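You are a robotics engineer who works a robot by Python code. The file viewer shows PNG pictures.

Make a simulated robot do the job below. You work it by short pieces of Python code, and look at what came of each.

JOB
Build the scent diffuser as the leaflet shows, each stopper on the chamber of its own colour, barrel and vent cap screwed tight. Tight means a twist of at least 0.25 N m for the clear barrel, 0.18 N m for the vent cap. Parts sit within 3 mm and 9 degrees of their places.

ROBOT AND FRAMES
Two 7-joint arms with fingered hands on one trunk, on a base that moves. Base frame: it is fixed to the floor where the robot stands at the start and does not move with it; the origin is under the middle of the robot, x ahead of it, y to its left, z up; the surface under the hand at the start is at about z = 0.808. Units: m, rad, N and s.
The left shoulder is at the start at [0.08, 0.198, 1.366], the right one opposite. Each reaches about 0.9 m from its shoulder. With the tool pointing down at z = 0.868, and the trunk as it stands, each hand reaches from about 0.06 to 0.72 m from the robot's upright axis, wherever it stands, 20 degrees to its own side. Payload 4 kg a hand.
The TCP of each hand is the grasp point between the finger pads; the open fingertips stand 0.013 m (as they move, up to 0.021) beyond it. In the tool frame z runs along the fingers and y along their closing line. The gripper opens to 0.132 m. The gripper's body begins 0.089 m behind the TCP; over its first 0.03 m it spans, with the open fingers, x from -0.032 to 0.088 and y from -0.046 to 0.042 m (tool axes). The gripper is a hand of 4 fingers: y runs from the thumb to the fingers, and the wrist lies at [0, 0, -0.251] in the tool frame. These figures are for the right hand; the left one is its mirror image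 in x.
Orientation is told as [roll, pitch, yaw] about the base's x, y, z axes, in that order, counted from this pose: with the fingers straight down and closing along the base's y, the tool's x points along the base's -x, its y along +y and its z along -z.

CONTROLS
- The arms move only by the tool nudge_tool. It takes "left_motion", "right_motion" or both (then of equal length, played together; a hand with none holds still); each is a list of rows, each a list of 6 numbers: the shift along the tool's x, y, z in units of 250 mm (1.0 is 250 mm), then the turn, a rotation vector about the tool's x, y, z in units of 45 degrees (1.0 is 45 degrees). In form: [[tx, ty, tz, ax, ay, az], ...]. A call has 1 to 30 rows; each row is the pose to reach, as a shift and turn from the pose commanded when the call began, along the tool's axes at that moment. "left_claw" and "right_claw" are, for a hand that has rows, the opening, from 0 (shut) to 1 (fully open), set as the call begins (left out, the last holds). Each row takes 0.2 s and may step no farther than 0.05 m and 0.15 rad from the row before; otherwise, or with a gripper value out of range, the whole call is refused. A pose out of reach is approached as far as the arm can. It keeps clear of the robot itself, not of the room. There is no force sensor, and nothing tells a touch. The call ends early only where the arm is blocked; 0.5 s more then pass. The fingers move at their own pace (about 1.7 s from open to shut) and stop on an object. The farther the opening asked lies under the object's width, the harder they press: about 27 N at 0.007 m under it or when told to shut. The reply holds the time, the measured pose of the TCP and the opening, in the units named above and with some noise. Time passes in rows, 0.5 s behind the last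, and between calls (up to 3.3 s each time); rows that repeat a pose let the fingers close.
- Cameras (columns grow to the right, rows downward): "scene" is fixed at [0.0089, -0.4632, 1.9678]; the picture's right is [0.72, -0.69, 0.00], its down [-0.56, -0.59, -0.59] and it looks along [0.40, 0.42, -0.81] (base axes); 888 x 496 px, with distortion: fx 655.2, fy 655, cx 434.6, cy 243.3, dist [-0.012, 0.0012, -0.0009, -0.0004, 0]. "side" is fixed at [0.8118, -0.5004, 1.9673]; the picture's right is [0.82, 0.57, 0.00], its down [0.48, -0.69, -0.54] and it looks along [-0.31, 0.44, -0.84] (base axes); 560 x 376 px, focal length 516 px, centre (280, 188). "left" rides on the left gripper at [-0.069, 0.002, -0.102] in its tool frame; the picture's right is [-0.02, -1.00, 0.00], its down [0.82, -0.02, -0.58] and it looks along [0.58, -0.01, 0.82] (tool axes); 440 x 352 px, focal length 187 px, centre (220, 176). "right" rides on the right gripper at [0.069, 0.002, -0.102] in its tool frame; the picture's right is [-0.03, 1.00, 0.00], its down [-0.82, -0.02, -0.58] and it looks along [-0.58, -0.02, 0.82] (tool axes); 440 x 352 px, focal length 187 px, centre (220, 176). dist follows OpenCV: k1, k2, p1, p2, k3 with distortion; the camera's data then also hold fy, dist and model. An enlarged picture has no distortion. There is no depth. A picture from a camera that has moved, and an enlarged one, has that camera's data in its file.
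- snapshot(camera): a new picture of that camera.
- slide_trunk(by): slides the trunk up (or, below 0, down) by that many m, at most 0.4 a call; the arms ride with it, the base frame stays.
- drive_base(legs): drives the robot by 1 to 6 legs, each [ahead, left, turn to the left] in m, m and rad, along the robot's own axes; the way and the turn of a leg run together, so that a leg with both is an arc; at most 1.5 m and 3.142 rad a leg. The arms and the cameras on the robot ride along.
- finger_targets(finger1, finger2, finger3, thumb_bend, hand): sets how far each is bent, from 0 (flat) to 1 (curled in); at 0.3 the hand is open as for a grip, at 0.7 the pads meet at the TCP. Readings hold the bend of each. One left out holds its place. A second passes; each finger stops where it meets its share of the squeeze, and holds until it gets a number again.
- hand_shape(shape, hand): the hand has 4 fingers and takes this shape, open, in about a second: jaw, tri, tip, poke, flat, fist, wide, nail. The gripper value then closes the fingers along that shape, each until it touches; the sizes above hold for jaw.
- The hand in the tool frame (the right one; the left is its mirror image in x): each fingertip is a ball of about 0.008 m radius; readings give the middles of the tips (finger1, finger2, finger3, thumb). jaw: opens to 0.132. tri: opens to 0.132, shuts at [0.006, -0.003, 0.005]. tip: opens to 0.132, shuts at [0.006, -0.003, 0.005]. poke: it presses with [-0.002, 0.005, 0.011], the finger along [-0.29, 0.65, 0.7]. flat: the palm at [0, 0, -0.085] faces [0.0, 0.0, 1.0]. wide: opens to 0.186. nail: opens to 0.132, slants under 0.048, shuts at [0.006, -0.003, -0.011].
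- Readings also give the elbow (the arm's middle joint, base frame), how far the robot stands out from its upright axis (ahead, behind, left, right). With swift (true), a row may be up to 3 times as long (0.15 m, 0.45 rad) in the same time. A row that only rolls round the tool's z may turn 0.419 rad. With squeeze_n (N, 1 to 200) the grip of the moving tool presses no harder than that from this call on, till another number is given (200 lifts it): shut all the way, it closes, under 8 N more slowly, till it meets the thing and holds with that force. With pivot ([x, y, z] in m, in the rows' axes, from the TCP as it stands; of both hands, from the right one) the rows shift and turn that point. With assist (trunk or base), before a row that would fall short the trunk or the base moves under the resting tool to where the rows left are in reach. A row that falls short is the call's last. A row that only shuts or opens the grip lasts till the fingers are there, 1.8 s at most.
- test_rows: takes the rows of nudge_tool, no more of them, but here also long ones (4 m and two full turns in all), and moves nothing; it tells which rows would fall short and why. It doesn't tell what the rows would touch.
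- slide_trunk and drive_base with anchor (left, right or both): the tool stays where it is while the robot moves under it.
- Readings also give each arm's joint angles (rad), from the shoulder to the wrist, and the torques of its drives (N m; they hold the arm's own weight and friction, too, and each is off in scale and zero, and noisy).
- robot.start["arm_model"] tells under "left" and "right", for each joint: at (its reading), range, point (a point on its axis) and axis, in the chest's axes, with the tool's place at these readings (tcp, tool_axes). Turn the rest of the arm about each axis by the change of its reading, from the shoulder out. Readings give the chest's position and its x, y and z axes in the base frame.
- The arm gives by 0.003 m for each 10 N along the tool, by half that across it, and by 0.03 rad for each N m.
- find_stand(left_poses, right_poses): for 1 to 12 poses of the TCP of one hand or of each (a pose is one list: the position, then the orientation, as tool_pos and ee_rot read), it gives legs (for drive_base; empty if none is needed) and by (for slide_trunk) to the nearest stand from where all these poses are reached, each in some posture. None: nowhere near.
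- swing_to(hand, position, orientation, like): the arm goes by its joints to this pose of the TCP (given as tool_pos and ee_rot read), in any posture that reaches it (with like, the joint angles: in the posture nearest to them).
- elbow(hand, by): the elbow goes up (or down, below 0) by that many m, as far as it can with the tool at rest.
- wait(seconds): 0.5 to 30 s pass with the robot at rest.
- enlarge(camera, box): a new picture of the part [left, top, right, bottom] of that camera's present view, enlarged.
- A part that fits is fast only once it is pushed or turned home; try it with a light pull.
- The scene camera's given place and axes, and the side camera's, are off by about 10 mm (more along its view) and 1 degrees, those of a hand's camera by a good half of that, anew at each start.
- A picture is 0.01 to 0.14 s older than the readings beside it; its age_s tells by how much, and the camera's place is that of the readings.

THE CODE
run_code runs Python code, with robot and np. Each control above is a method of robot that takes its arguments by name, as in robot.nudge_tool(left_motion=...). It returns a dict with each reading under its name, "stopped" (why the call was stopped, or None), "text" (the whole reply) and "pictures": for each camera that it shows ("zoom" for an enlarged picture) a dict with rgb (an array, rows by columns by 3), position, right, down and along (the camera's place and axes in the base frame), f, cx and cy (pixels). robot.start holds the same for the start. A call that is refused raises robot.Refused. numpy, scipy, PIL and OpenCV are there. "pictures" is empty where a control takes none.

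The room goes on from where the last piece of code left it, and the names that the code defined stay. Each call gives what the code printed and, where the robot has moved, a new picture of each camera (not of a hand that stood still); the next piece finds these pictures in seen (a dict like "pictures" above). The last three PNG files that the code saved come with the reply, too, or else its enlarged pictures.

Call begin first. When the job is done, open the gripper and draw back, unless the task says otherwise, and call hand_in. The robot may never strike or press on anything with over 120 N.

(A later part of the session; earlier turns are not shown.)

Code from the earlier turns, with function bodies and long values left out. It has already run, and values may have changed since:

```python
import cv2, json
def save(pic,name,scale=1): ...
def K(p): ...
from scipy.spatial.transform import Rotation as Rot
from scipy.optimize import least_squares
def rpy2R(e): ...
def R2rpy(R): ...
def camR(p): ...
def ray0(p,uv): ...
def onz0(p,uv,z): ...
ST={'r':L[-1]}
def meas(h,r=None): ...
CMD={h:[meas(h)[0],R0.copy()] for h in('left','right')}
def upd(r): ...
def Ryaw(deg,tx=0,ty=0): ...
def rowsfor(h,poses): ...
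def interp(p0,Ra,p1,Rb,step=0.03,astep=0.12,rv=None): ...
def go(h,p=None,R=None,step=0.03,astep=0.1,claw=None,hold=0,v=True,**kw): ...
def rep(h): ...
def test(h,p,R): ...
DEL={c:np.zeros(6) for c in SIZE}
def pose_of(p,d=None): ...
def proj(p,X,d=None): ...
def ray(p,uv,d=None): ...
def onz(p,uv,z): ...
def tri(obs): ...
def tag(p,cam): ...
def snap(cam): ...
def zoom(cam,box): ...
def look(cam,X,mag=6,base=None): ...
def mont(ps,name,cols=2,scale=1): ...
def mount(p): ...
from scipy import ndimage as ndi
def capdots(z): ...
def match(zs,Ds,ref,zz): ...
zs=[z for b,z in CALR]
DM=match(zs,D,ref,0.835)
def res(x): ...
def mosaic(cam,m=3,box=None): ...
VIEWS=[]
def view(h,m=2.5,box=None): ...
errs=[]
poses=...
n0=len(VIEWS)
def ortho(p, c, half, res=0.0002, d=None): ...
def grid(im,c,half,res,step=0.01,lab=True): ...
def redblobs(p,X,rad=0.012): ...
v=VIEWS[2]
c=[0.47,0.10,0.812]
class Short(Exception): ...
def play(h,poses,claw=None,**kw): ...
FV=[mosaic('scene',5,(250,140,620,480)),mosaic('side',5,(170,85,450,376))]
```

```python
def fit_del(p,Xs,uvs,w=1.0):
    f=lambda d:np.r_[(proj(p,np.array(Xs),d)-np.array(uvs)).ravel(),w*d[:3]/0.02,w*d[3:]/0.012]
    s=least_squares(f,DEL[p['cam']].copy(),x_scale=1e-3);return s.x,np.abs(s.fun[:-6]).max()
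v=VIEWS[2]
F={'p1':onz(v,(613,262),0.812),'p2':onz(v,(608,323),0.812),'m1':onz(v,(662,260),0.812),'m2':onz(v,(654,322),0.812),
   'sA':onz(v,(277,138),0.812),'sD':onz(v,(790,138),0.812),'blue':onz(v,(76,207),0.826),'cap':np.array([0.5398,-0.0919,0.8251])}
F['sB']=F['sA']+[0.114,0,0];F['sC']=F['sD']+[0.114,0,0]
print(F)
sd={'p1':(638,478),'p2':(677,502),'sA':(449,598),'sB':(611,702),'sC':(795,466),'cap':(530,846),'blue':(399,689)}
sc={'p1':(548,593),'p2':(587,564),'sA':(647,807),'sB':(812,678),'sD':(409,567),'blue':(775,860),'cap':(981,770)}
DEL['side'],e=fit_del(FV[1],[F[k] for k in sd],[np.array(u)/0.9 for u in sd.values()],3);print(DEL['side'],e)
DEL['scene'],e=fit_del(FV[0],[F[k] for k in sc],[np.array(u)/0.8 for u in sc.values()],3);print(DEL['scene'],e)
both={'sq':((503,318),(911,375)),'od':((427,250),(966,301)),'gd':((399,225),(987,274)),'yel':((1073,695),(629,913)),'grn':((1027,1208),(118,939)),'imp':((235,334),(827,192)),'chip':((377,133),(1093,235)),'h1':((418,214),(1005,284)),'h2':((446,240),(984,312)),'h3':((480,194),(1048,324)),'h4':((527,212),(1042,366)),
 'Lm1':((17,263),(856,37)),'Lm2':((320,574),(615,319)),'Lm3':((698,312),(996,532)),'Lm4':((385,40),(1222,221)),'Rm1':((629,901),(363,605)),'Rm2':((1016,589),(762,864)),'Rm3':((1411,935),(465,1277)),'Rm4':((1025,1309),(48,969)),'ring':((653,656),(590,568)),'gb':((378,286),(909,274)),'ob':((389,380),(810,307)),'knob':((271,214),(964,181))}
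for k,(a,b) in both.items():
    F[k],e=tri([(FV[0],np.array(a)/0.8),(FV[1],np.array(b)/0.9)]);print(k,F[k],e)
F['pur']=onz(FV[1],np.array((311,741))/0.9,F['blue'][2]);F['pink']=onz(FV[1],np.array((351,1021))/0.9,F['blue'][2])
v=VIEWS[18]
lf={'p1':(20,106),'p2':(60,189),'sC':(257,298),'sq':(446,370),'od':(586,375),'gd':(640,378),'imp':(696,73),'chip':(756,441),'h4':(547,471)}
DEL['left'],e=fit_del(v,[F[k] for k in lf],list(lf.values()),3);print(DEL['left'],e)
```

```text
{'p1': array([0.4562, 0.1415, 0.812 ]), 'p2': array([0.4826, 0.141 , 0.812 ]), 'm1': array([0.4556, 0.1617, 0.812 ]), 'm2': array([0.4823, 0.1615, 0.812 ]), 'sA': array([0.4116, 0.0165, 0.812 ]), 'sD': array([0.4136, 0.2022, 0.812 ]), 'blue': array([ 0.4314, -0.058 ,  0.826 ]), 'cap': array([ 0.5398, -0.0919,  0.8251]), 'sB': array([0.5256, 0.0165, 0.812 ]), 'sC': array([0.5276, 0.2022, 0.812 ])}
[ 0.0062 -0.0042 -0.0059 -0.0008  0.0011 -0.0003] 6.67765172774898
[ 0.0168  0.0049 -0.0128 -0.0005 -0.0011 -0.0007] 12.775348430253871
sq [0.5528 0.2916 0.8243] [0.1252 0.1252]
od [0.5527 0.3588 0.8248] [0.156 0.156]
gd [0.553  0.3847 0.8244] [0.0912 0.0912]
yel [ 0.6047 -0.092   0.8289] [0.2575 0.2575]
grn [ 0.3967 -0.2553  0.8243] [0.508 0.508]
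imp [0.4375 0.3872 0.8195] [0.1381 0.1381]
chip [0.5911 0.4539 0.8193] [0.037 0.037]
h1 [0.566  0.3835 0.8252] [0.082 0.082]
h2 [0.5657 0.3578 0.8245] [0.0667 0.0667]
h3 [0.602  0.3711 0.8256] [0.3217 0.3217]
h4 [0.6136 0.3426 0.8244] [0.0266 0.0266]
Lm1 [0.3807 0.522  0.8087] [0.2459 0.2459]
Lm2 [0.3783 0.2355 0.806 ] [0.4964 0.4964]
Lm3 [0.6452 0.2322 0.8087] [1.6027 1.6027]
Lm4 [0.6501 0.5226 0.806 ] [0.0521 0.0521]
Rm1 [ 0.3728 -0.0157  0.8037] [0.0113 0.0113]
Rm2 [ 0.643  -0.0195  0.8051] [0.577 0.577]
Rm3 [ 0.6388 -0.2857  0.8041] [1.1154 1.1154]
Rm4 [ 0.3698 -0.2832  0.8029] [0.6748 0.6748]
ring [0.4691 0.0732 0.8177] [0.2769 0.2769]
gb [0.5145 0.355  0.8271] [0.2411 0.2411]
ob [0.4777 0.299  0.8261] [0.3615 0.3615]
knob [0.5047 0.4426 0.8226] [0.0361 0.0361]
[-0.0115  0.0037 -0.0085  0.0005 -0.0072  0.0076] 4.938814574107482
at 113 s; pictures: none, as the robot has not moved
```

```python
from scipy.sparse import lil_matrix
ALL=VIEWS+FV
for v in ALL: v['e']=np.zeros(6)   # per picture pose correction (camera axes)
def pose_of(p,d=None,e=None):
    d=DEL[p['cam']] if d is None else d
    e=p.get('e') if e is None else e
    if '_R' not in p: p['_R']=camR(p)
    R=p['_R'];o=np.array(p['position'])+R@d[3:6];R=R@Rot.from_rotvec(d[:3]).as_matrix()
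    if e is not None: o=o+R@e[3:6];R=R@Rot.from_rotvec(e[:3]).as_matrix()
    return o,R
def proj(p,X,d=None,e=None):
    o,R=pose_of(p,d,e);x=(np.asarray(X,float)-o)@R
    zz=np.maximum(x[...,2],1e-4)
    return np.stack([p['f']*x[...,0]/zz+p['cx'],p['f']*x[...,1]/zz+p['cy']],-1)
HS={'cap':0.022,'ring':0.016,'imp':0.006,'chip':0.008,'h1':0.01,'h2':0.01,'h3':0.007,'h4':0.006,'sq':0.007,'m1':0.003,'m2':0.003,'p1':0.004,'p2':0.004,'od':0.004,'gd':0.004}
for k in ['blue','yel','grn','pur','pink']:HS[k]=0.0032
USE=['p1','p2','m1','m2','sA','sB','sC','sD','blue','yel','grn','pur','pink','cap','sq','od','gd','imp','chip','h1','h2','h4','ring']
RES=0.0002
def inview(p,X,m=0.008):
    uv=proj(p,np.array(X)+np.array([[m,m,0],[m,-m,0],[-m,m,0],[-m,-m,0]]));H,W=p['rgb'].shape[:2]
    return (uv>0).all() and (uv[:,0]<W).all() and (uv[:,1]<H).all()
def prep(im): return cv2.GaussianBlur(im.astype(np.float32),(0,0),1.2)
def ncc(p,X,T,hs,sr):
    im=prep(ortho(p,X,hs+sr,RES));c=cv2.matchTemplate(im,T,cv2.TM_CCOEFF_NORMED)
    i,j=np.unravel_index(c.argmax(),c.shape)
    if i in(0,c.shape[0]-1) or j in(0,c.shape[1]-1): return None,0
    di=.5*(c[i-1,j]-c[i+1,j])/(c[i-1,j]-2*c[i,j]+c[i+1,j]);dj=.5*(c[i,j-1]-c[i,j+1])/(c[i,j-1]-2*c[i,j]+c[i,j+1])
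    return np.array(X)+[sr-(i+di)*RES,sr-(j+dj)*RES,0],c[i,j]
TPL={}
for k in USE:
    ref_=FV[0] if k not in('pur','pink','cap','sC') else FV[1]
    if k in('p1','p2','m1','m2','ring','sA','sD'): ref_=VIEWS[2]
    TPL[k]=prep(ortho(ref_,F[k],HS.get(k,0.0056),RES))
def gather(sr,thr):
    OB=[]
    for i,v in enumerate(ALL):
        for k in USE:
            if not inview(v,F[k],HS.get(k,0.0056)):continue
            o,_=pose_of(v);d=F[k]-o
            if -d[2]/np.linalg.norm(d)<0.55:continue
            Y,c=ncc(v,F[k],TPL[k],HS.get(k,0.0056),sr)
            if c>thr: OB.append((i,k,proj(v,Y),c,v['f']/np.linalg.norm(d)))
    return OB
cams=['left','right','scene','side']
def BA(OB,sig=0.00015):
    ks=[k for k in USE if sum(o[1]==k for o in OB)>=2];OB=[o for o in OB if o[1] in ks]
    nv=len(VIEWS);by={}
    for o in OB: by.setdefault(o[0],[]).append(o)
    def unpack(x): return {c:x[6*i:6*i+6] for i,c in enumerate(cams)},x[24:24+6*nv].reshape(-1,6),dict(zip(ks,x[24+6*nv:].reshape(-1,3)))
    def f(x):
        d,E,P=unpack(x);out=[]
        for i,os_ in by.items():
            v=ALL[i];uv=proj(v,np.array([P[o[1]] for o in os_]),d[v['cam']],E[i] if i<nv else np.zeros(6))
            out.append(((uv-np.array([o[2] for o in os_]))/np.array([o[4] for o in os_])[:,None]/sig).ravel())
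        out.append((E/np.r_[[0.002]*3,[0.0007]*3]).ravel())
        out.append((x[:24].reshape(4,6)/np.r_[[0.02]*3,[0.015]*3]).ravel())
        return np.concatenate(out)
    x0=np.r_[np.concatenate([DEL[c] for c in cams]),np.concatenate([v['e'] for v in VIEWS]),np.concatenate([F[k] for k in ks])]
    s=least_squares(f,x0,x_scale=1e-3,loss='soft_l1',f_scale=2,max_nfev=30)
    d,E,P=unpack(s.x);DEL.update({c:d[c].copy() for c in cams});F.update({k:P[k].copy() for k in P})
    for v,e in zip(VIEWS,E): v['e']=e.copy()
    r=s.fun[:2*len(OB)].reshape(-1,2)*sig*1e3;n=np.linalg.norm(r,axis=1)
    print(len(OB),'median mm',np.median(n),'90%',np.percentile(n,90),'max',n.max(),'pose corr std',E.std(0)*1e3)
    return [o for i in by for o in by[i]],n,s
OB=gather(0.006,0.75);OB,n,s=BA(OB)
OB=gather(0.003,0.75);OB,n,s=BA(OB);OB=[o for o,e in zip(OB,n) if e<0.6];OB,n,s=BA(OB)
for c in cams:print(c,DEL[c]*1e3)
for k in USE:print(k,F[k],sum(o[1]==k for o in OB),np.round(np.mean([e for o,e in zip(OB,n) if o[1]==k]),2))
print([sum(o[0]==i for o in OB) for i in range(len(ALL))])
cov=np.linalg.inv(s.jac.T@s.jac);print(np.sqrt(np.diag(cov))[:24].reshape(4,6)*1e3)
```

```text
234 median mm 0.11155821112717806 90% 0.46885499598799996 max 6.844830328266416 pose corr std [1.6329 2.3733 1.4364 0.9289 0.5543 1.3593]
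236 median mm 0.10152031694784916 90% 0.4745410973782651 max 3.792983913694494 pose corr std [1.5747 2.2836 1.5765 0.9495 0.5201 1.2871]
218 median mm 0.06487376745374196 90% 0.20074200718815857 max 0.8068893399397034 pose corr std [0.7954 1.4486 2.1367 0.7052 0.4026 0.7182]
left [  0.5333   0.4936 -10.7569   1.6851  -3.9721   8.2001]
right [ -6.3102  -3.8641 -15.2425   6.358   -0.8554   3.0386]
scene [ 11.8122   3.9364 -11.0966   0.7733  -8.3528  -2.0341]
side [ 6.4619 -2.6342 -0.4953 -3.7156 -0.1266  0.6228]
p1 [0.4561 0.1416 0.8151] 22 0.1
p2 [0.4829 0.141  0.8151] 17 0.07
m1 [0.4556 0.1619 0.8151] 18 0.09
m2 [0.4826 0.1616 0.8151] 17 0.12
sA [0.4103 0.016  0.8162] 4 0.32
sB [0.5248 0.016  0.8134] 3 0.29
sC [0.527  0.2017 0.8138] 3 0.21
sD [0.4135 0.2031 0.815 ] 7 0.45
blue [ 0.4293 -0.0596  0.8322] 9 0.09
yel [ 0.6029 -0.0931  0.8328] 3 0.04
grn [ 0.3941 -0.2567  0.8329] 3 0.07
pur [ 0.4081 -0.1092  0.831 ] 4 0.17
pink [ 0.5199 -0.2213  0.8325] 3 0.03
cap [ 0.5383 -0.0934  0.83  ] 6 0.17
sq [0.5527 0.2915 0.8246] 15 0.08
od [0.5529 0.359  0.8246] 11 0.04
gd [0.553  0.3847 0.8245] 11 0.04
imp [0.4375 0.3876 0.8197] 11 0.06
chip [0.5914 0.4543 0.8187] 8 0.05
h1 [0.5666 0.3845 0.824 ] 10 0.05
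h2 [0.566  0.3583 0.824 ] 11 0.06
h4 [0.6137 0.3427 0.8242] 10 0.05
ring [0.469  0.0724 0.8202] 12 0.14
[5, 4, 8, 7, 7, 3, 1, 7, 6, 4, 6, 2, 7, 10, 6, 8, 8, 10, 10, 11, 10, 6, 8, 8, 6, 6, 5, 5, 15, 19]
[[0.998  1.0663 1.0876 0.2716 0.7755 0.9687]
 [1.4609 1.7239 1.4123 0.4626 0.8297 0.9616]
 [1.4352 1.7144 1.2868 2.3906 2.1064 2.0485]
 [1.5237 1.6953 1.1852 2.2807 2.1164 2.0063]]
at 113 s; pictures: none, as the robot has not moved
```

```python
MNT={}
for h in('left','right'):
    ms=[mount(v) for v in VIEWS+zs if v['cam']==h]
    MNT[h]=(np.mean([m[0] for m in ms],0),Rot.from_rotvec(np.array([m[1] for m in ms])).mean().as_matrix());print(h,MNT[h][0],np.std([m[0] for m in ms],0)*1e3,np.std([m[1] for m in ms],0)*1e3)
MNT['left']=(np.array([-0.069,0.002,-0.102]),MNT['left'][1]);MNT['right']=(np.array([0.069,0.002,-0.102]),MNT['right'][1])
def tool_meas(v):
    h=v['cam'];t1,R1=meas(h,v['st'])
    if 'pos0' not in v: v['pos0']=np.array(v['position']);v['R0']=camR(v)
    R2=v['R0']@MNT[h][1].T;R=Rot.from_matrix([R1,R2]).mean().as_matrix();t2=v['pos0']-R2@MNT[h][0]
    return (t1+t2)/2,R
def set_tool(v,t,R):
    h=v['cam'];v['position']=t+R@MNT[h][0];v['_R']=R@MNT[h][1];v['tool']=(t,R)
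poses0=[([0.50,-0.10,0.97],0,0,0),([0.50,-0.07,0.93],0,0,0),([0.54,-0.05,0.94],0,0,0),([0.53,-0.11,0.96],-45,0,0),([0.52,-0.07,0.94],-90,0,0),([0.53,-0.02,0.97],-90,0,0),([0.50,-0.04,0.96],-135,0,0),([0.47,-0.08,1.0],-60,0,0),([0.47,-0.09,0.96],0,0,-15),([0.51,-0.09,0.96],45,0,0),([0.52,-0.09,0.96],90,0,0),([0.50,-0.14,1.0],90,0,0)]
for z,(p,y,tx,ty) in zip(zs,poses0): z['cmd']=[np.array(p)+[-0.0034,-0.0009,0.0002],Ryaw(y,tx,ty)];z['e']=np.zeros(6)
for grp in (zs+VIEWS[:12],VIEWS[12:28]):
    tm=[tool_meas(v) for v in grp];d=np.array([t-v['cmd'][0] for (t,R),v in zip(tm,grp)]);off=d.mean(0);print('off',off*1e3,'std',d.std(0)*1e3)
    for (t,R),v in zip(tm,grp): set_tool(v,0.45*t+0.55*(v['cmd'][0]+off),R)
VIEWS=VIEWS[:28]+zs;ALL=VIEWS+FV
Xd=np.array([onz(zs[0],uv,F['cap'][2]) for uv in DM[0]]);Xd+=F['cap']-Xd.mean(0)
cen=Xd.mean(0);outer=[i for i in range(18) if np.linalg.norm(Xd[i]-cen)>0.015][::3]
USE0=[k for k in USE if not k.startswith('dot')]
for i in outer: F['dot%d'%i]=Xd[i];HS['dot%d'%i]=0.003;TPL['dot%d'%i]=prep(ortho(zs[0],Xd[i]-(F['cap']-np.array([onz(zs[0],uv,F['cap'][2]) for uv in DM[0]]).mean(0)),0.003,RES))
USE=[k for k in USE0 if k not in('sA','sB','sC','sD','cap')]+['dot%d'%i for i in outer]
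import inspect
def BA(OB,sig=0.00012,sp=0.00035,sr=0.0012):
    ks=[k for k in USE if sum(o[1]==k for o in OB)>=2];OB=[o for o in OB if o[1] in ks]
    nv=len(VIEWS);by={}
    for o in OB: by.setdefault(o[0],[]).append(o)
    def unpack(x): return {c:x[6*i:6*i+6] for i,c in enumerate(cams)},x[24:24+6*nv].reshape(-1,6),dict(zip(ks,x[24+6*nv:].reshape(-1,3)))
    def f(x):
        d,E,P=unpack(x);out=[]
        for i,os_ in by.items():
            v=ALL[i];uv=proj(v,np.array([P[o[1]] for o in os_]),d[v['cam']],E[i] if i<nv else np.zeros(6))
            out.append(((uv-np.array([o[2] for o in os_]))/np.array([o[4] for o in os_])[:,None]/sig).ravel())
        out.append((E/np.r_[[sr]*3,[sp]*3]).ravel())
        out.append((x[:24].reshape(4,6)/np.r_[[0.02]*3,[0.015]*3]).ravel())
        return np.concatenate(out)
    x0=np.r_[np.concatenate([DEL[c] for c in cams]),np.concatenate([v['e'] for v in VIEWS]),np.concatenate([F[k] for k in ks])]
    s=least_squares(f,x0,x_scale=1e-3,loss='soft_l1',f_scale=2,max_nfev=25)
    d,E,P=unpack(s.x);DEL.update({c:d[c].copy() for c in cams});F.update({k:P[k].copy() for k in P})
    for v,e in zip(VIEWS,E): v['e']=e.copy()
    r=s.fun[:2*len(OB)].reshape(-1,2)*sig*1e3;n=np.linalg.norm(r,axis=1)
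    print(len(OB),'median mm',np.median(n),'90%',np.percentile(n,90),'max',n.max(),'pose corr std',E.std(0)*1e3)
    return [o for i in by for o in by[i]],n,s
for v in VIEWS:v['e']=np.zeros(6)
OB=gather(0.003,0.8);OB,n,s=BA(OB)
OB=gather(0.002,0.8);OB,n,s=BA(OB);OB=[o for o,e in zip(OB,n) if e<0.4];OB,n,s=BA(OB)
for c in cams:print(c,DEL[c]*1e3)
for k in USE:print(k,F[k],sum(o[1]==k for o in OB),np.round(np.mean([e for o,e in zip(OB,n) if o[1]==k]),2))
cov=np.linalg.inv(s.jac.T@s.jac);print(np.sqrt(np.diag(cov))[:24].reshape(4,6)*1e3)
```

```text
left [-0.0691  0.0016 -0.1021] [1.2154 1.1562 0.5591] [1.0759 1.3629 1.1191]
right [ 0.0689  0.0016 -0.1012] [0.8731 1.017  0.7786] [1.672  1.4781 1.0623]
off [ 0.1986  0.2459 -0.0932] std [0.6093 0.5391 0.566 ]
off [-1.8369 -1.3358  0.8252] std [0.7079 0.6351 0.5133]
283 median mm 0.039452066871494385 90% 0.08748944920114421 max 0.5730402653501883 pose corr std [0.5774 0.5868 0.6725 0.1768 0.2529 0.2585]
283 median mm 0.03570125072697454 90% 0.08037091026081734 max 0.19422439715815495 pose corr std [0.5778 0.5554 0.6759 0.1786 0.2534 0.2628]
283 median mm 0.03570125025689394 90% 0.08037091091967012 max 0.19422439967084715 pose corr std [0.5778 0.5554 0.6759 0.1786 0.2534 0.2628]
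left [ 0.9907 -0.0607 -8.8898  1.8438 -3.6611  8.0779]
right [ -5.6178  -0.5031 -11.9659   5.4589  -0.2908   3.0468]
scene [11.4984  4.3094 -9.1928  0.2682 -8.9739 -1.5078]
side [ 8.2722 -1.2905  1.2388 -5.1878  1.9497  1.8655]
p1 [0.4562 0.142  0.815 ] 21 0.05
p2 [0.483  0.1413 0.8151] 17 0.03
m1 [0.4557 0.1624 0.8151] 18 0.04
m2 [0.4828 0.162  0.8152] 16 0.06
blue [ 0.4291 -0.0594  0.8328] 12 0.04
yel [ 0.6025 -0.093   0.8327] 10 0.07
grn [ 0.3936 -0.256   0.8328] 3 0.04
pur [ 0.4084 -0.1091  0.8327] 4 0.05
pink [ 0.5194 -0.2211  0.8329] 3 0.05
sq [0.553  0.2917 0.8248] 15 0.05
od [0.5534 0.3591 0.8249] 13 0.03
gd [0.5535 0.3847 0.8248] 11 0.04
imp [0.4381 0.3879 0.82  ] 11 0.06
chip [0.592  0.4542 0.819 ] 8 0.07
h1 [0.5672 0.3845 0.8243] 10 0.05
h2 [0.5665 0.3583 0.8242] 11 0.05
h4 [0.6141 0.3426 0.8244] 10 0.04
ring [0.469  0.0725 0.8201] 10 0.04
dot0 [ 0.5209 -0.0893  0.8309] 20 0.03
dot3 [ 0.5283 -0.1068  0.8309] 20 0.03
dot10 [ 0.542  -0.0727  0.8309] 21 0.04
dot15 [ 0.5549 -0.103   0.8309] 19 0.03
[[0.693  0.5867 0.5484 0.1424 0.4103 0.4965]
 [0.7402 0.68   0.6183 0.1745 0.419  0.5106]
 [0.9997 1.017  0.6882 1.4223 1.4198 0.9873]
 [1.0279 1.0715 0.6687 1.4226 1.3952 0.9847]]
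at 113 s; pictures: none, as the robot has not moved
```

```python
def sample(img,uv):
    uv=(uv-.5).astype(np.float32);return cv2.remap(img,uv[...,0],uv[...,1],cv2.INTER_LINEAR)
def fimg(v):
    if '_f' not in v: v['_f']=cv2.GaussianBlur(v['rgb'].astype(np.float32),(0,0),0.7)
    return v['_f']
def edges(v,P,N,sr,thr=4,key=None):
    # P points (n,3), N 3D directions; returns uv of the strongest colour edge along N, and a mask
    ts=np.linspace(-sr,sr,41);G=P[:,None]+ts[None,:,None]*N[:,None];uv=proj(v,G);H,W=v['rgb'].shape[:2]
    ok=(uv[...,0].min(1)>1)&(uv[...,1].min(1)>1)&(uv[...,0].max(1)<W-1)&(uv[...,1].max(1)<H-1)
    I=sample(fimg(v),uv)
    px=np.linalg.norm(uv[:,1]-uv[:,0],axis=1)[:,None]+1e-9
    if key is None: g=np.linalg.norm(I[:,2:]-I[:,:-2],axis=2)
    else: kk=key(I);g=np.maximum(kk[:,:-2]-kk[:,2:],0)
    g=ndi.gaussian_filter1d(g/(2*px),1.0,axis=1)
    j=g.argmax(1);ok&=(j>0)&(j<g.shape[1]-1);j=np.clip(j,1,g.shape[1]-2);i=np.arange(len(P))
    a,b,c=g[i,j-1],g[i,j],g[i,j+1];dj=.5*(a-c)/(a-2*b+c-1e-9);ok&=b>thr
    t=ts[j+1]+np.clip(dj,-1,1)*(ts[1]-ts[0])
    return proj(v,P+t[:,None]*N),ok
def rays(v,uv):
    o,R=pose_of(v);d=np.c_[(uv[:,0]-v['cx'])/v['f'],(uv[:,1]-v['cy'])/v['f'],np.ones(len(uv))]@R.T;return o,d/np.linalg.norm(d,axis=1)[:,None]
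def circ(c,r,views,sr=(0.0015,0.0008,0.0005),fixz=False,fixr=False,key=None,half=None,thr=4,v_=True,ang=None):
    x=np.r_[c,r].astype(float);x0=x.copy();th=np.linspace(0,2*np.pi,72,endpoint=False) if ang is None else np.radians(ang);N=np.c_[np.cos(th),np.sin(th),0*th]
    for s_ in sr:
        O=[];Dd=[]
        for v in views:
            uv,ok=edges(v,x[:3]+x[3]*N,N,s_,thr,key)
            o,d=rays(v,uv)
            if half: w=x[:3]-o;w[2]=0;w/=np.linalg.norm(w);ok&=(N@w*(1 if half=='far' else -1)>-0.2)
            if ok.sum()<6:continue
            O.append(np.tile(o,(ok.sum(),1)));Dd.append(d[ok])
        O=np.vstack(O);Dd=np.vstack(Dd)
        def f(y):
            P=O+Dd*((y[2]-O[:,2])/Dd[:,2])[:,None]
            return np.r_[(np.linalg.norm(P[:,:2]-y[:2],axis=1)-y[3])*1e3,(y[2]-x0[2])*(1e6 if fixz else 10),(y[3]-x0[3])*(1e6 if fixr else 0)]
        s=least_squares(f,x,x_scale=1e-3,loss='cauchy',f_scale=0.1) if not(fixz or fixr) else None
        if s is None:
            fr=[0,1]+([] if fixz else [2])+([] if fixr else [3])
            def g(q): y=x.copy();y[fr]=q;return f(y)
            s=least_squares(g,x[fr],x_scale=1e-3,loss='cauchy',f_scale=0.1);x=x.copy();x[fr]=s.x
        else: x=s.x
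    if v_: print('circ',np.round(x*1e3,2),'n',len(O),'inl',np.round(np.mean(np.abs(s.fun)<0.15),2))
    return x
def near(X,n=6,minel=0.6,views=None,m=0.01):
    c=[]
    for v in views or VIEWS[:28]:
        o,_=pose_of(v);d=X-o
        if inview(v,X,m) and -d[2]/np.linalg.norm(d)>minel:
            uv=proj(v,X)/v['f']*186.6
            if (uv[1]>122 and (uv[0]<125 or uv[0]>300)): continue
            c.append((np.linalg.norm(d),id(v),v))
    return [v for _,_,v in sorted(c)[:n]]
def circle3(c,r,n=48):
    th=np.linspace(0,2*np.pi,n+1);return np.array(c[:3])+r*np.c_[np.cos(th),np.sin(th),0*th]
def crop(v,X,half=0.02,size=360,polys=(),col=(255,0,255)):
    # virtual camera aimed at X, with overlays
    o,R=pose_of(v);w=np.array(X[:3])-o;dist=np.linalg.norm(w);w/=dist
    rt=R[:,0]-w*(R[:,0]@w);rt/=np.linalg.norm(rt);Rn=np.c_[rt,np.cross(w,rt),w]
    f=size/2/(half/dist);Kn=np.array([[f,0,size/2],[0,f,size/2],[0,0,1]]);T=np.array([[1,0,.5],[0,1,.5],[0,0,1]])
    Kv=np.array([[v['f'],0,v['cx']],[0,v['f'],v['cy']],[0,0,1.]])
    im=cv2.warpPerspective(v['rgb'],np.linalg.inv(T)@Kn@Rn.T@R@np.linalg.inv(Kv)@T,(size,size),flags=cv2.INTER_CUBIC)
    out={'rgb':im,'cam':'none','position':o,'_R':Rn,'f':f,'cx':size/2,'cy':size/2}
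    return draw(out,polys,col)
DEL['none']=np.zeros(6)
def draw(v,polys,col=(255,0,255)):
    out=dict(v);out.pop('_f',None);im=v['rgb'].copy()
    for P in polys:
        uv=proj(v,np.array(P,float).reshape(-1,3))-.5
        if len(uv)==1: cv2.drawMarker(im,tuple(int(round(a)) for a in uv[0]),col,cv2.MARKER_CROSS,9,1)
        else: cv2.polylines(im,[np.round(uv*16).astype(np.int32)],False,col,1,cv2.LINE_AA,4)
    out['rgb']=im;return out
mot,e=tri([(FV[0],np.array((421,326))/0.8),(FV[1],np.array((883,319))/0.9)]);print(mot,e)
led,e=tri([(FV[0],np.array((329,470))/0.8),(FV[1],np.array((703,288))/0.9)]);print(led,e)
G={}
ims=[]
for k,c,r in [('ring_o',F['ring'],0.013),('ring_i',F['ring'],0.0098),('motor',mot,0.009),('gb',F['gb']+[0.0005,0.0003,0.0005],0.005),('ob',F['ob']+[0.0005,0.0003,0.0005],0.005),('knob',F['knob']+[0.0005,0.0003,0.0005],0.011),('imp',F['imp']+[0,0,0.001],0.022)]:
    vs=near(np.array(c),7);print(k,end=' ');G[k]=circ(c,r,vs)
    if k!='ring_i': ims+=[crop(v,G[k],G[k][3]*1.4+0.008,300,[circle3(G[k],G[k][3])]) for v in (vs[0],vs[3],FV[0])]
mont(ims,'a.png',6)
```

```text
[0.5173 0.3207 0.8214] [0.2379 0.2379]
[0.4167 0.274  0.827 ] [0.1842 0.1842]
ring_o circ [468.06  73.01 820.59  13.4 ] n 503 inl 0.79
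ring_i circ [468.09  73.07 819.59  10.28] n 491 inl 0.72
motor circ [517.73 320.34 823.84   9.96] n 471 inl 0.67
gb circ [515.62 355.89 827.     5.99] n 498 inl 0.72
ob circ [477.8  299.47 826.89   5.95] n 495 inl 0.72
knob circ [506.11 444.78 822.58  11.73] n 463 inl 0.6
imp circ [438.17 388.21 819.36  24.05] n 447 inl 0.65
at 113 s; pictures: a.png
```

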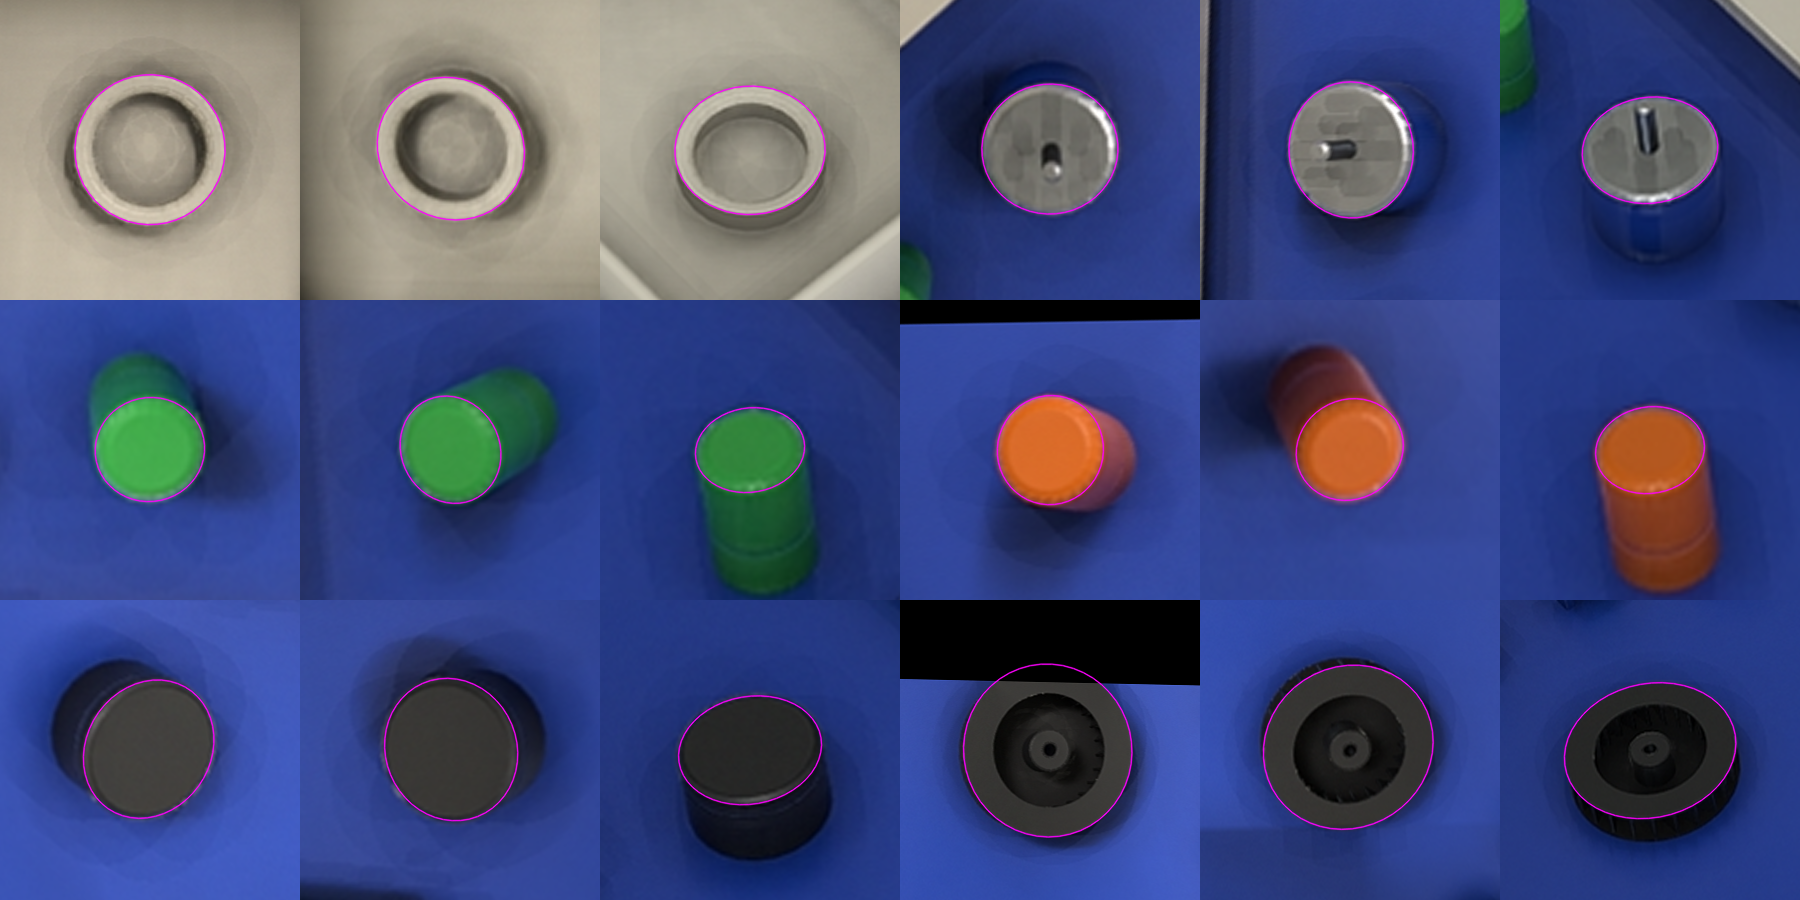

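```python
def medortho(views,c,half,res):
    S_=[]
    for v in views:
        im=ortho(v,c,half,res).astype(np.float32);m=im.sum(2)==0;im[m]=np.nan;S_.append(im)
    return np.nan_to_num(np.nanmean(S_,0)).astype(np.uint8)
HV=[VIEWS[i] for i in (2,3,4,7,8,22,23,25,27)]
c=[0.469,0.152,0.8245]
ims=[grid(medortho(HV,[c[0],c[1],z],(0.05,0.045),0.00018),[c[0],c[1],z],(0.05,0.045),0.00018) for z in (0.819,0.825,0.834)]
mont(ims,'a.png',3)
mont([crop(v,[0.469,0.152,0.822],0.05,560) for v in (VIEWS[3],VIEWS[25],VIEWS[26],VIEWS[6],FV[0],FV[1])],'b.png',3)
```

```text
at 113 s; pictures: a.png, b.png
```

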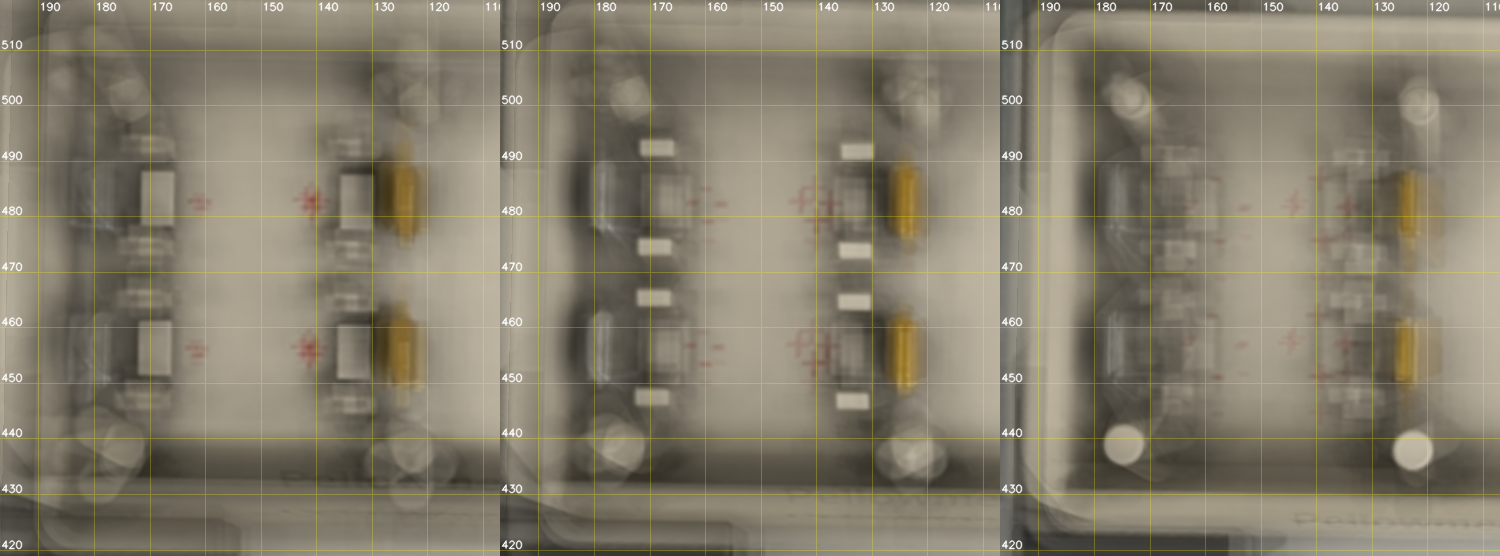

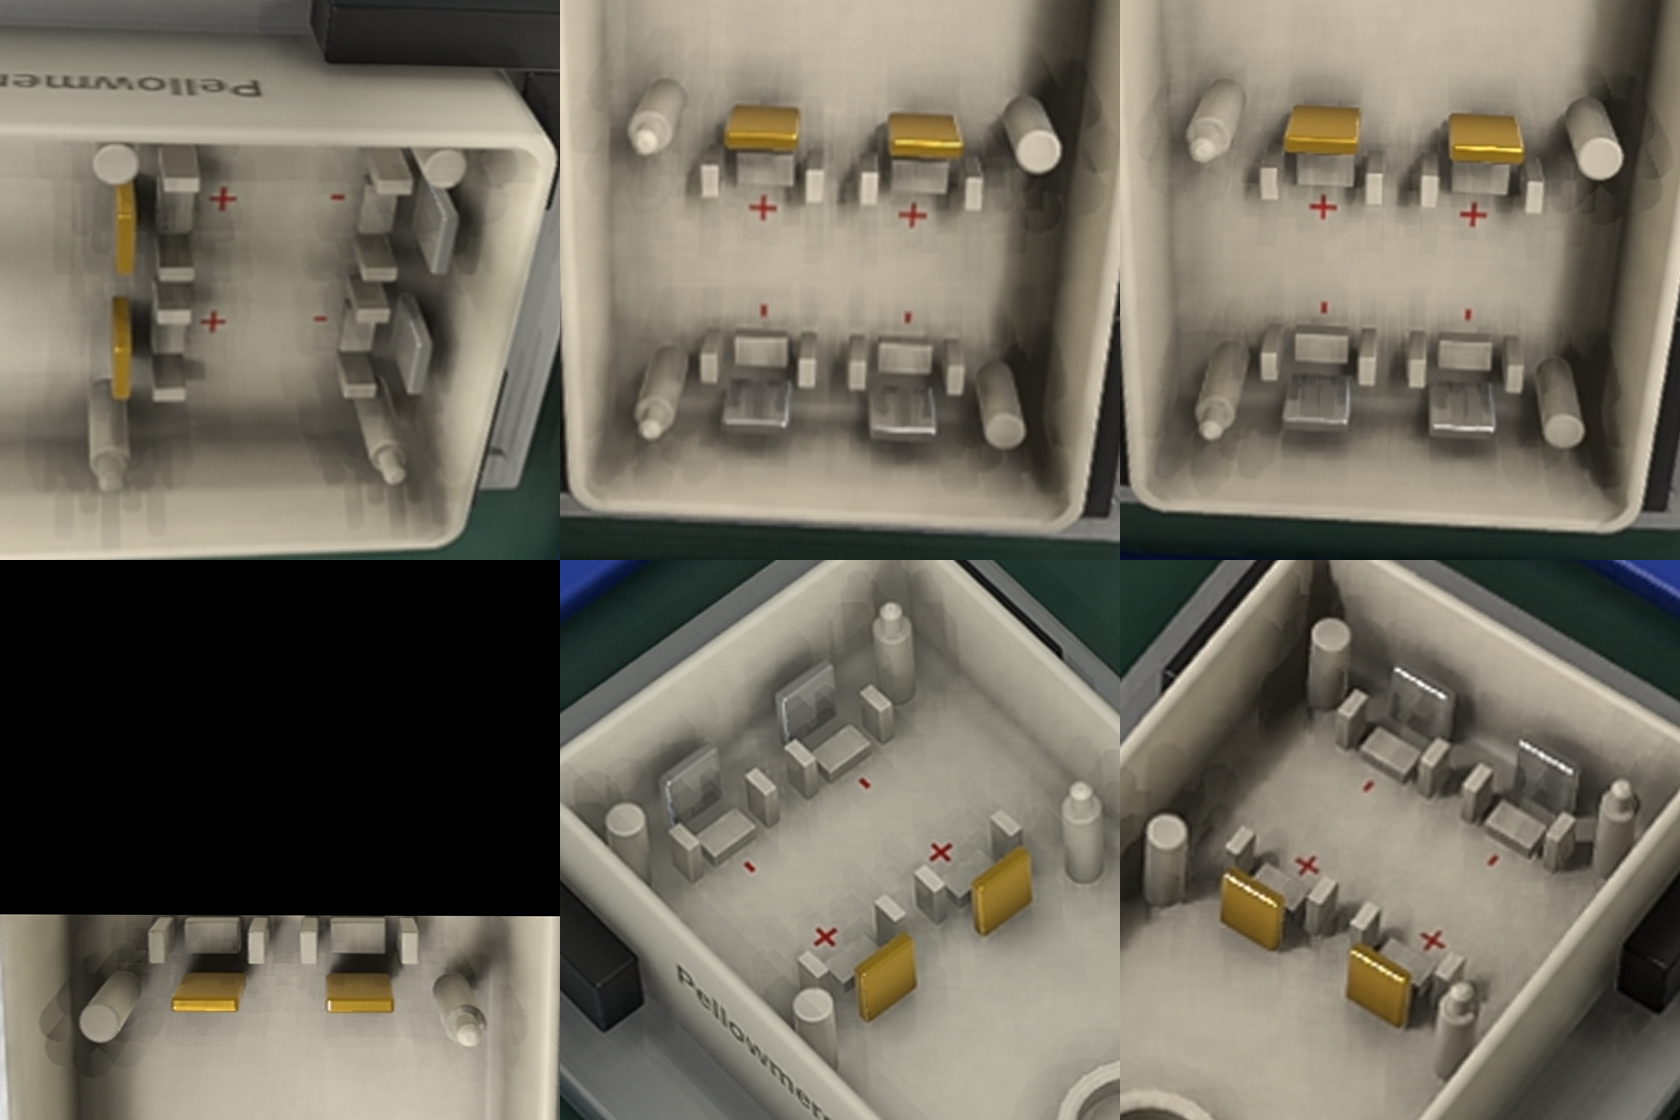

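```python
def via(h,p,y0,y1,**k):
    n=int(np.ceil(abs(y1-y0)/90));p0=CMD[h][0].copy()
    for i in range(1,n+1): go(h,p0+(np.array(p)-p0)*i/n,Ryaw(y0+(y1-y0)*i/n),v=False,**k)
    rep(h)
go('left',[0.48,0.30,0.96],Ryaw(-90))
via('left',[0.50,0.22,0.95],-90,-270)
print(test('left',[0.50,0.14,0.95],Ryaw(-270,-22))[:200])
go('left',[0.50,0.14,0.95],Ryaw(-270,-22))
go('right',[0.50,-0.04,0.99],Ryaw(90),hold=1)
def newview(h,m=None,box=None,X=None):
    v=look(h,X,m) if X is not None else (mosaic(h,m,box) if m else snap(h))
    t,R=tool_meas(v);set_tool(v,t,R);return v
def planeview(v,o,ax,ay,xr,yr,res,step=0.01):
    xs=np.arange(xr[0],xr[1],res)+res/2;ys=np.arange(yr[0],yr[1],res)+res/2
    Gd=np.array(o)+xs[None,:,None]*np.array(ax)+ys[:,None,None]*np.array(ay)
    uv=(proj(v,Gd)-.5).astype(np.float32);im=cv2.remap(v['rgb'],uv[...,0],uv[...,1],cv2.INTER_CUBIC);ov=im.copy()
    if not step: return im
    gx=np.arange(np.ceil(xr[0]/step)*step,xr[1],step);gy=np.arange(np.ceil(yr[0]/step)*step,yr[1],step)
    for x in gx: u=int(round((x-xr[0])/res-.5));cv2.line(ov,(u,0),(u,im.shape[0]),(255,255,0),1)
    for y in gy: u=int(round((y-yr[0])/res-.5));cv2.line(ov,(0,u),(im.shape[1],u),(255,255,0),1)
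    im=cv2.addWeighted(im,.72,ov,.28,0)
    for x in gx: cv2.putText(im,'%d'%round(x*1e3),(int((x-xr[0])/res)+1,10),0,.35,(255,40,40),1,cv2.LINE_AA)
    for y in gy: cv2.putText(im,'%d'%round(y*1e3),(1,int((y-yr[0])/res)-2),0,.35,(255,40,40),1,cv2.LINE_AA)
    return im
ims=[];PROF={}
for sh,cl in [('jaw',0.11),('jaw',0.37),('jaw',0.0),('nail',0.11),('nail',0.25),('poke',None)]:
    if ST['r']['right_shape']!=sh: upd(robot.hand_shape(shape=sh,hand='right'))
    if cl is not None: go('right',claw=cl,hold=8,v=False)
    r=ST['r'];print(sh,cl,r['right_grip_width'],r['right_bend'],r['right_fingertips'])
    t,R=meas('right');v=newview('left',3,X=t+[0,0.018,0.035]);PROF[sh,cl]=(v,t,R)
    ims.append(planeview(v,t-0.018*R[:,0],R[:,1],R[:,2],(-0.075,0.075),(-0.10,0.025),0.00027))
mont(ims,'a.png',3)
```

```text
left p [0.4803 0.2998 0.9607] err mm [ 0.3 -0.2  0.7] rot err mrad [ 2.  7. -0.] w 0.132 q [ 0.25 -0.3   1.29  0.91  0.94 -2.45  0.7 ]
left p [0.5001 0.22   0.949 ] err mm [ 0.1  0.  -1. ] rot err mrad [5. 3. 0.] w 0.132 q [ 0.05 -0.09  0.84  1.24  1.08 -2.62 -2.11]
every row is in reach
left fingertips at the last pose, as now bent (base frame): [[0.426, 0.155, 0.938], [0.426, 0.122, 0.952], [0.574, 0.122, 0.952], [0.574, 0.155, 0.938]]
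left p [0.4995 0.1403 0.9493] err mm [-0.5  0.3 -0.7] rot err mrad [ 2.  1. -3.] w 0.132 q [ 0.09 -0.13  0.88  1.17  1.38 -2.49 -2.11]
right p [ 0.4975 -0.0375  0.9882] err mm [-2.5  2.5 -1.8] rot err mrad [-3.  3.  0.] w 0.1317 q [-0.36 -0.15  1.34  0.68  2.24  2.4  -0.54]
jaw 0.11 0.0139 [0.66, 0.66, 0.66, 0.66] [[0.0178, 0.0154, 0.0054], [-0.0185, 0.0156, 0.0046], [-0.0178, -0.0144, 0.0047], [0.018, -0.0146, 0.005]]
jaw 0.37 0.0475 [0.55, 0.55, 0.55, 0.55] [[0.0181, 0.0316, 0.0053], [-0.0181, 0.0325, 0.006], [-0.0174, -0.0317, 0.0057], [0.0185, -0.0315, 0.0052]]
jaw 0.0 0.0 [0.71, 0.71, 0.71, 0.7] [[0.0183, 0.0056, 0.0049], [-0.0181, 0.0051, 0.0054], [-0.0175, -0.0053, 0.0051], [0.0177, -0.0024, 0.0046]]
nail 0.11 0.0149 [0.71, 0.71, 0.71, 0.56] [[0.0177, 0.0153, -0.0105], [-0.0186, 0.0155, -0.0108], [-0.0175, -0.015, -0.0109], [0.0175, -0.0148, -0.0112]]
nail 0.25 0.0308 [0.65, 0.65, 0.65, 0.49] [[0.0175, 0.0232, -0.0096], [-0.0181, 0.0244, -0.011], [-0.0186, -0.0236, -0.0114], [0.0179, -0.0247, -0.0108]]
poke None 0.0 [0.82, 0.8, 0.8, 0.31] [[0.0181, 0.0084, -0.0312], [-0.0185, 0.0088, -0.0285], [-0.0178, -0.0087, -0.0299], [0.0008, 0.0038, 0.0058]]
at 146 s; pictures: scene, right, left, side, a.png
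```

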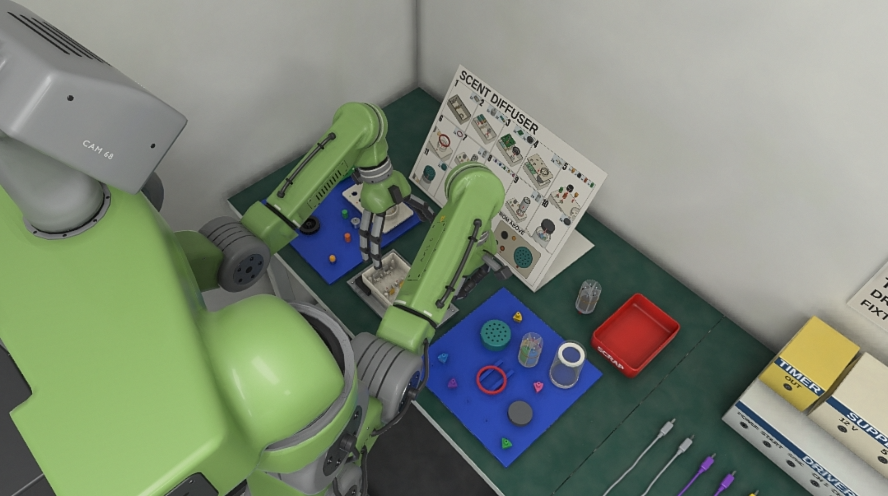

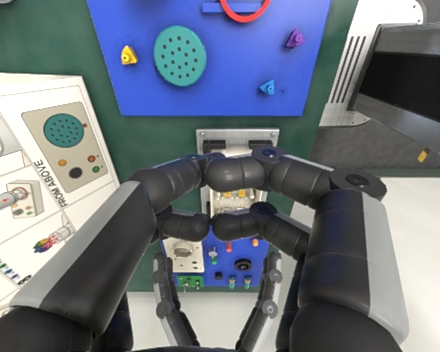

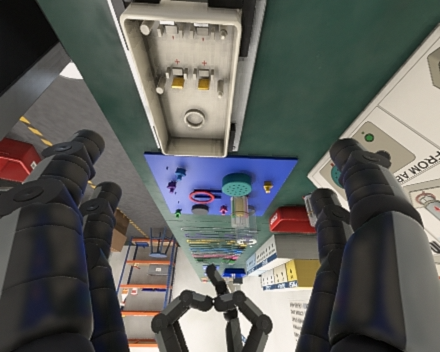

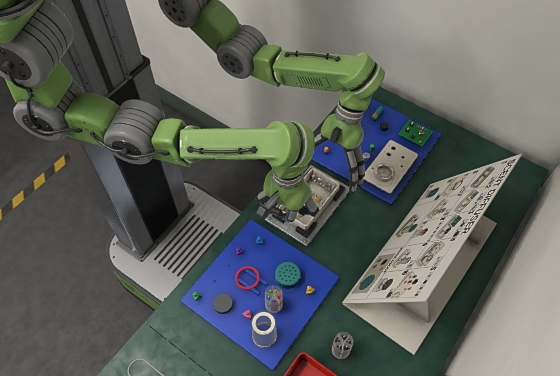

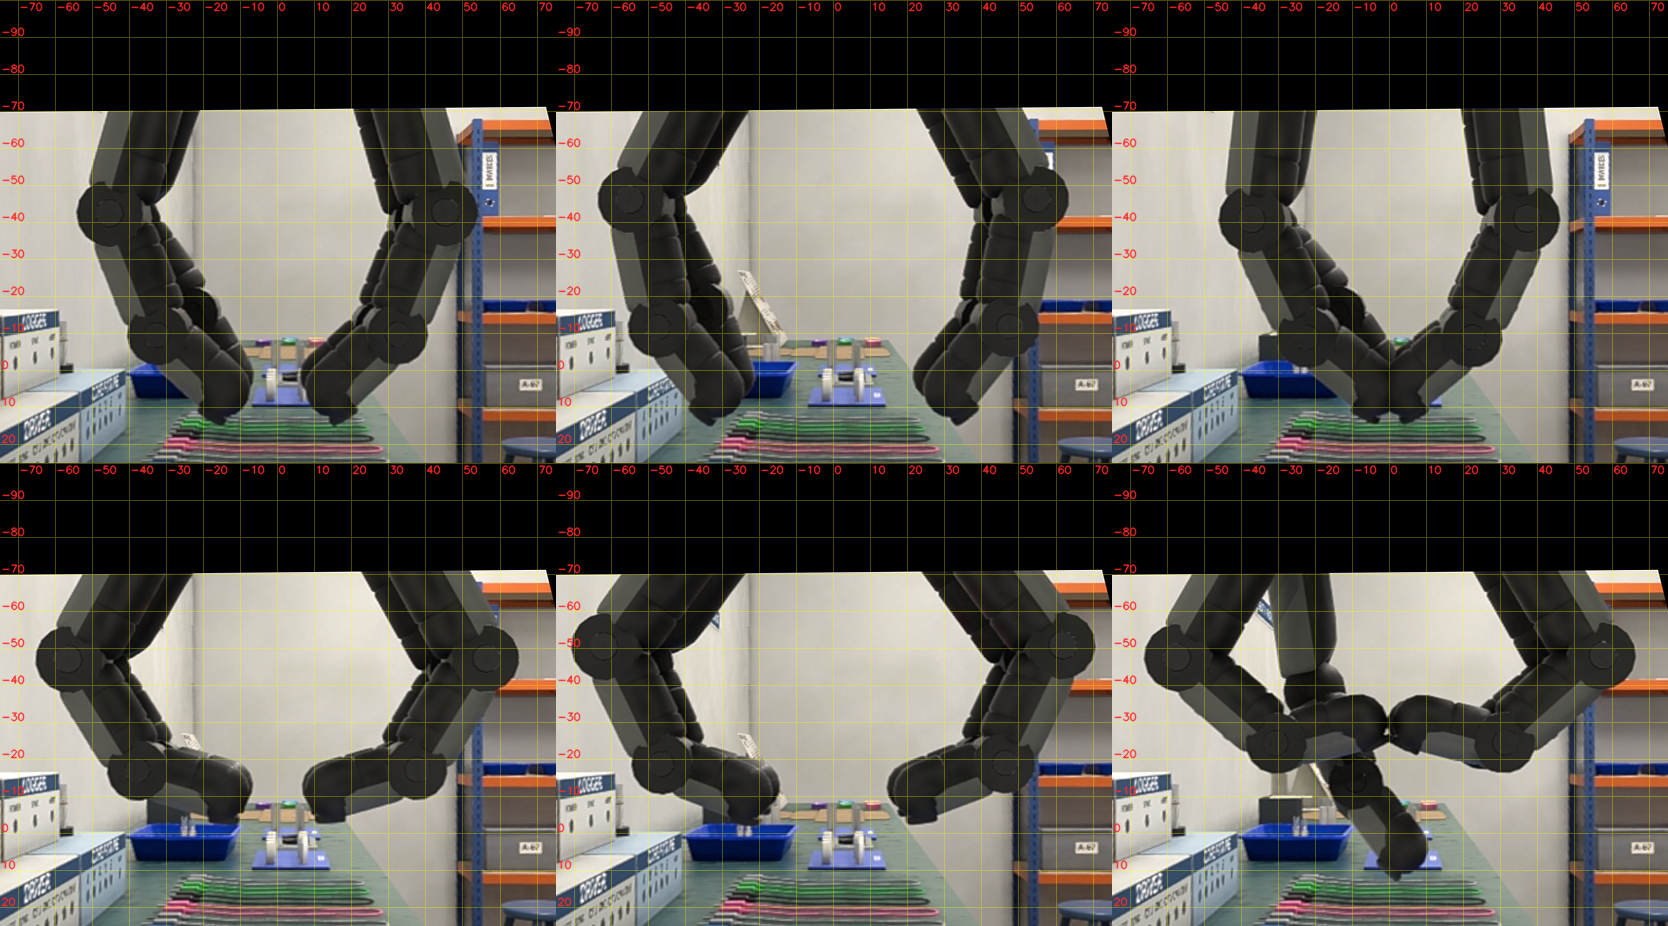

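```python
ims=[]
def prof(lbl):
    r=ST['r'];print(lbl,r['right_shape'],r['right_grip_width'],r['right_bend'],np.round(np.array(r['right_fingertips'])*1e3,1).tolist())
    t,R=meas('right');v=newview('left',3,X=t+[0,0.018,0.035])
    ims.append(planeview(v,t-0.018*R[:,0],R[:,1],R[:,2],(-0.09,0.09),(-0.07,0.03),0.00032))
upd(robot.hand_shape(shape='jaw',hand='right'))
def ft(h,**k):
    r=upd(robot.finger_targets(hand=h,**k));head=r['text'].split('clock:')[0].strip()
    if head: print('NOTE',head)
    return r
ft('right',finger2=0.0,finger3=0.15);upd(robot.wait(seconds=1));prof('f2=0,f3=.15')
ft('right',finger2=1.0,finger3=0.3);upd(robot.wait(seconds=1.5));prof('f2=1')
ft('right',finger3=1.0);upd(robot.wait(seconds=1.5));prof('f3=1')
ft('right',finger2=0.3,finger3=0.3);upd(robot.wait(seconds=1.5))
ft('right',finger2=0.8,finger3=0.5);upd(robot.wait(seconds=1.5));prof('.8,.5')
ft('right',finger2=0.3,finger3=0.3);upd(robot.wait(seconds=1.5))
ft('right',finger2=0.9,finger3=0.9);upd(robot.wait(seconds=1.5));prof('.9,.9')
upd(robot.hand_shape(shape='poke',hand='right'));ft('right',thumb_bend=0.5);upd(robot.wait(seconds=1.));prof('poke,th .5')
mont(ims,'a.png',3)
upd(robot.hand_shape(shape='jaw',hand='right'))
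c=[0.469,0.11,0.846]
mont([grid(medortho(HV,[c[0],c[1],z],(0.05,0.09),0.00022),[c[0],c[1],z],(0.05,0.09),0.00022) for z in (0.844,0.848)],'b.png',2)
```

```text
f2=0,f3=.15 fingers 0.134 [0.3, 0.0, 0.15, 0.16] [[18.0, 73.4, 4.5], [-18.1, 102.5, -13.7], [-17.9, -88.5, -2.0], [19.8, -73.7, 5.2]]
f2=1 fingers 0.1336 [0.3, 0.79, 0.3, 0.32] [[18.0, 73.4, 4.5], [-18.2, -11.6, -3.3], [-17.7, -74.1, 5.2], [19.8, -73.7, 5.2]]
f3=1 fingers 0.1337 [0.3, 0.98, 0.82, 0.28] [[18.0, 73.4, 4.5], [-18.3, -18.2, -41.8], [-18.7, 10.3, -11.0], [19.8, -73.7, 5.2]]
.8,.5 fingers 0.1339 [0.3, 0.8, 0.5, 0.33] [[18.0, 73.4, 4.5], [-17.9, -8.5, -8.4], [-17.8, -40.7, 4.6], [19.8, -73.7, 5.2]]
.9,.9 fingers 0.1336 [0.3, 0.72, 0.72, 0.33] [[18.0, 73.4, 4.5], [-18.2, 4.1, 2.8], [-18.2, -6.1, 3.3], [19.8, -73.7, 5.2]]
poke,th .5 fingers 0.0476 [0.8, 0.81, 0.81, 0.37] [[17.8, 10.7, -32.6], [-17.4, 10.3, -32.7], [-19.1, -11.2, -32.5], [18.0, -40.0, 4.2]]
at 170 s; pictures: scene, right, side, a.png, b.png
```

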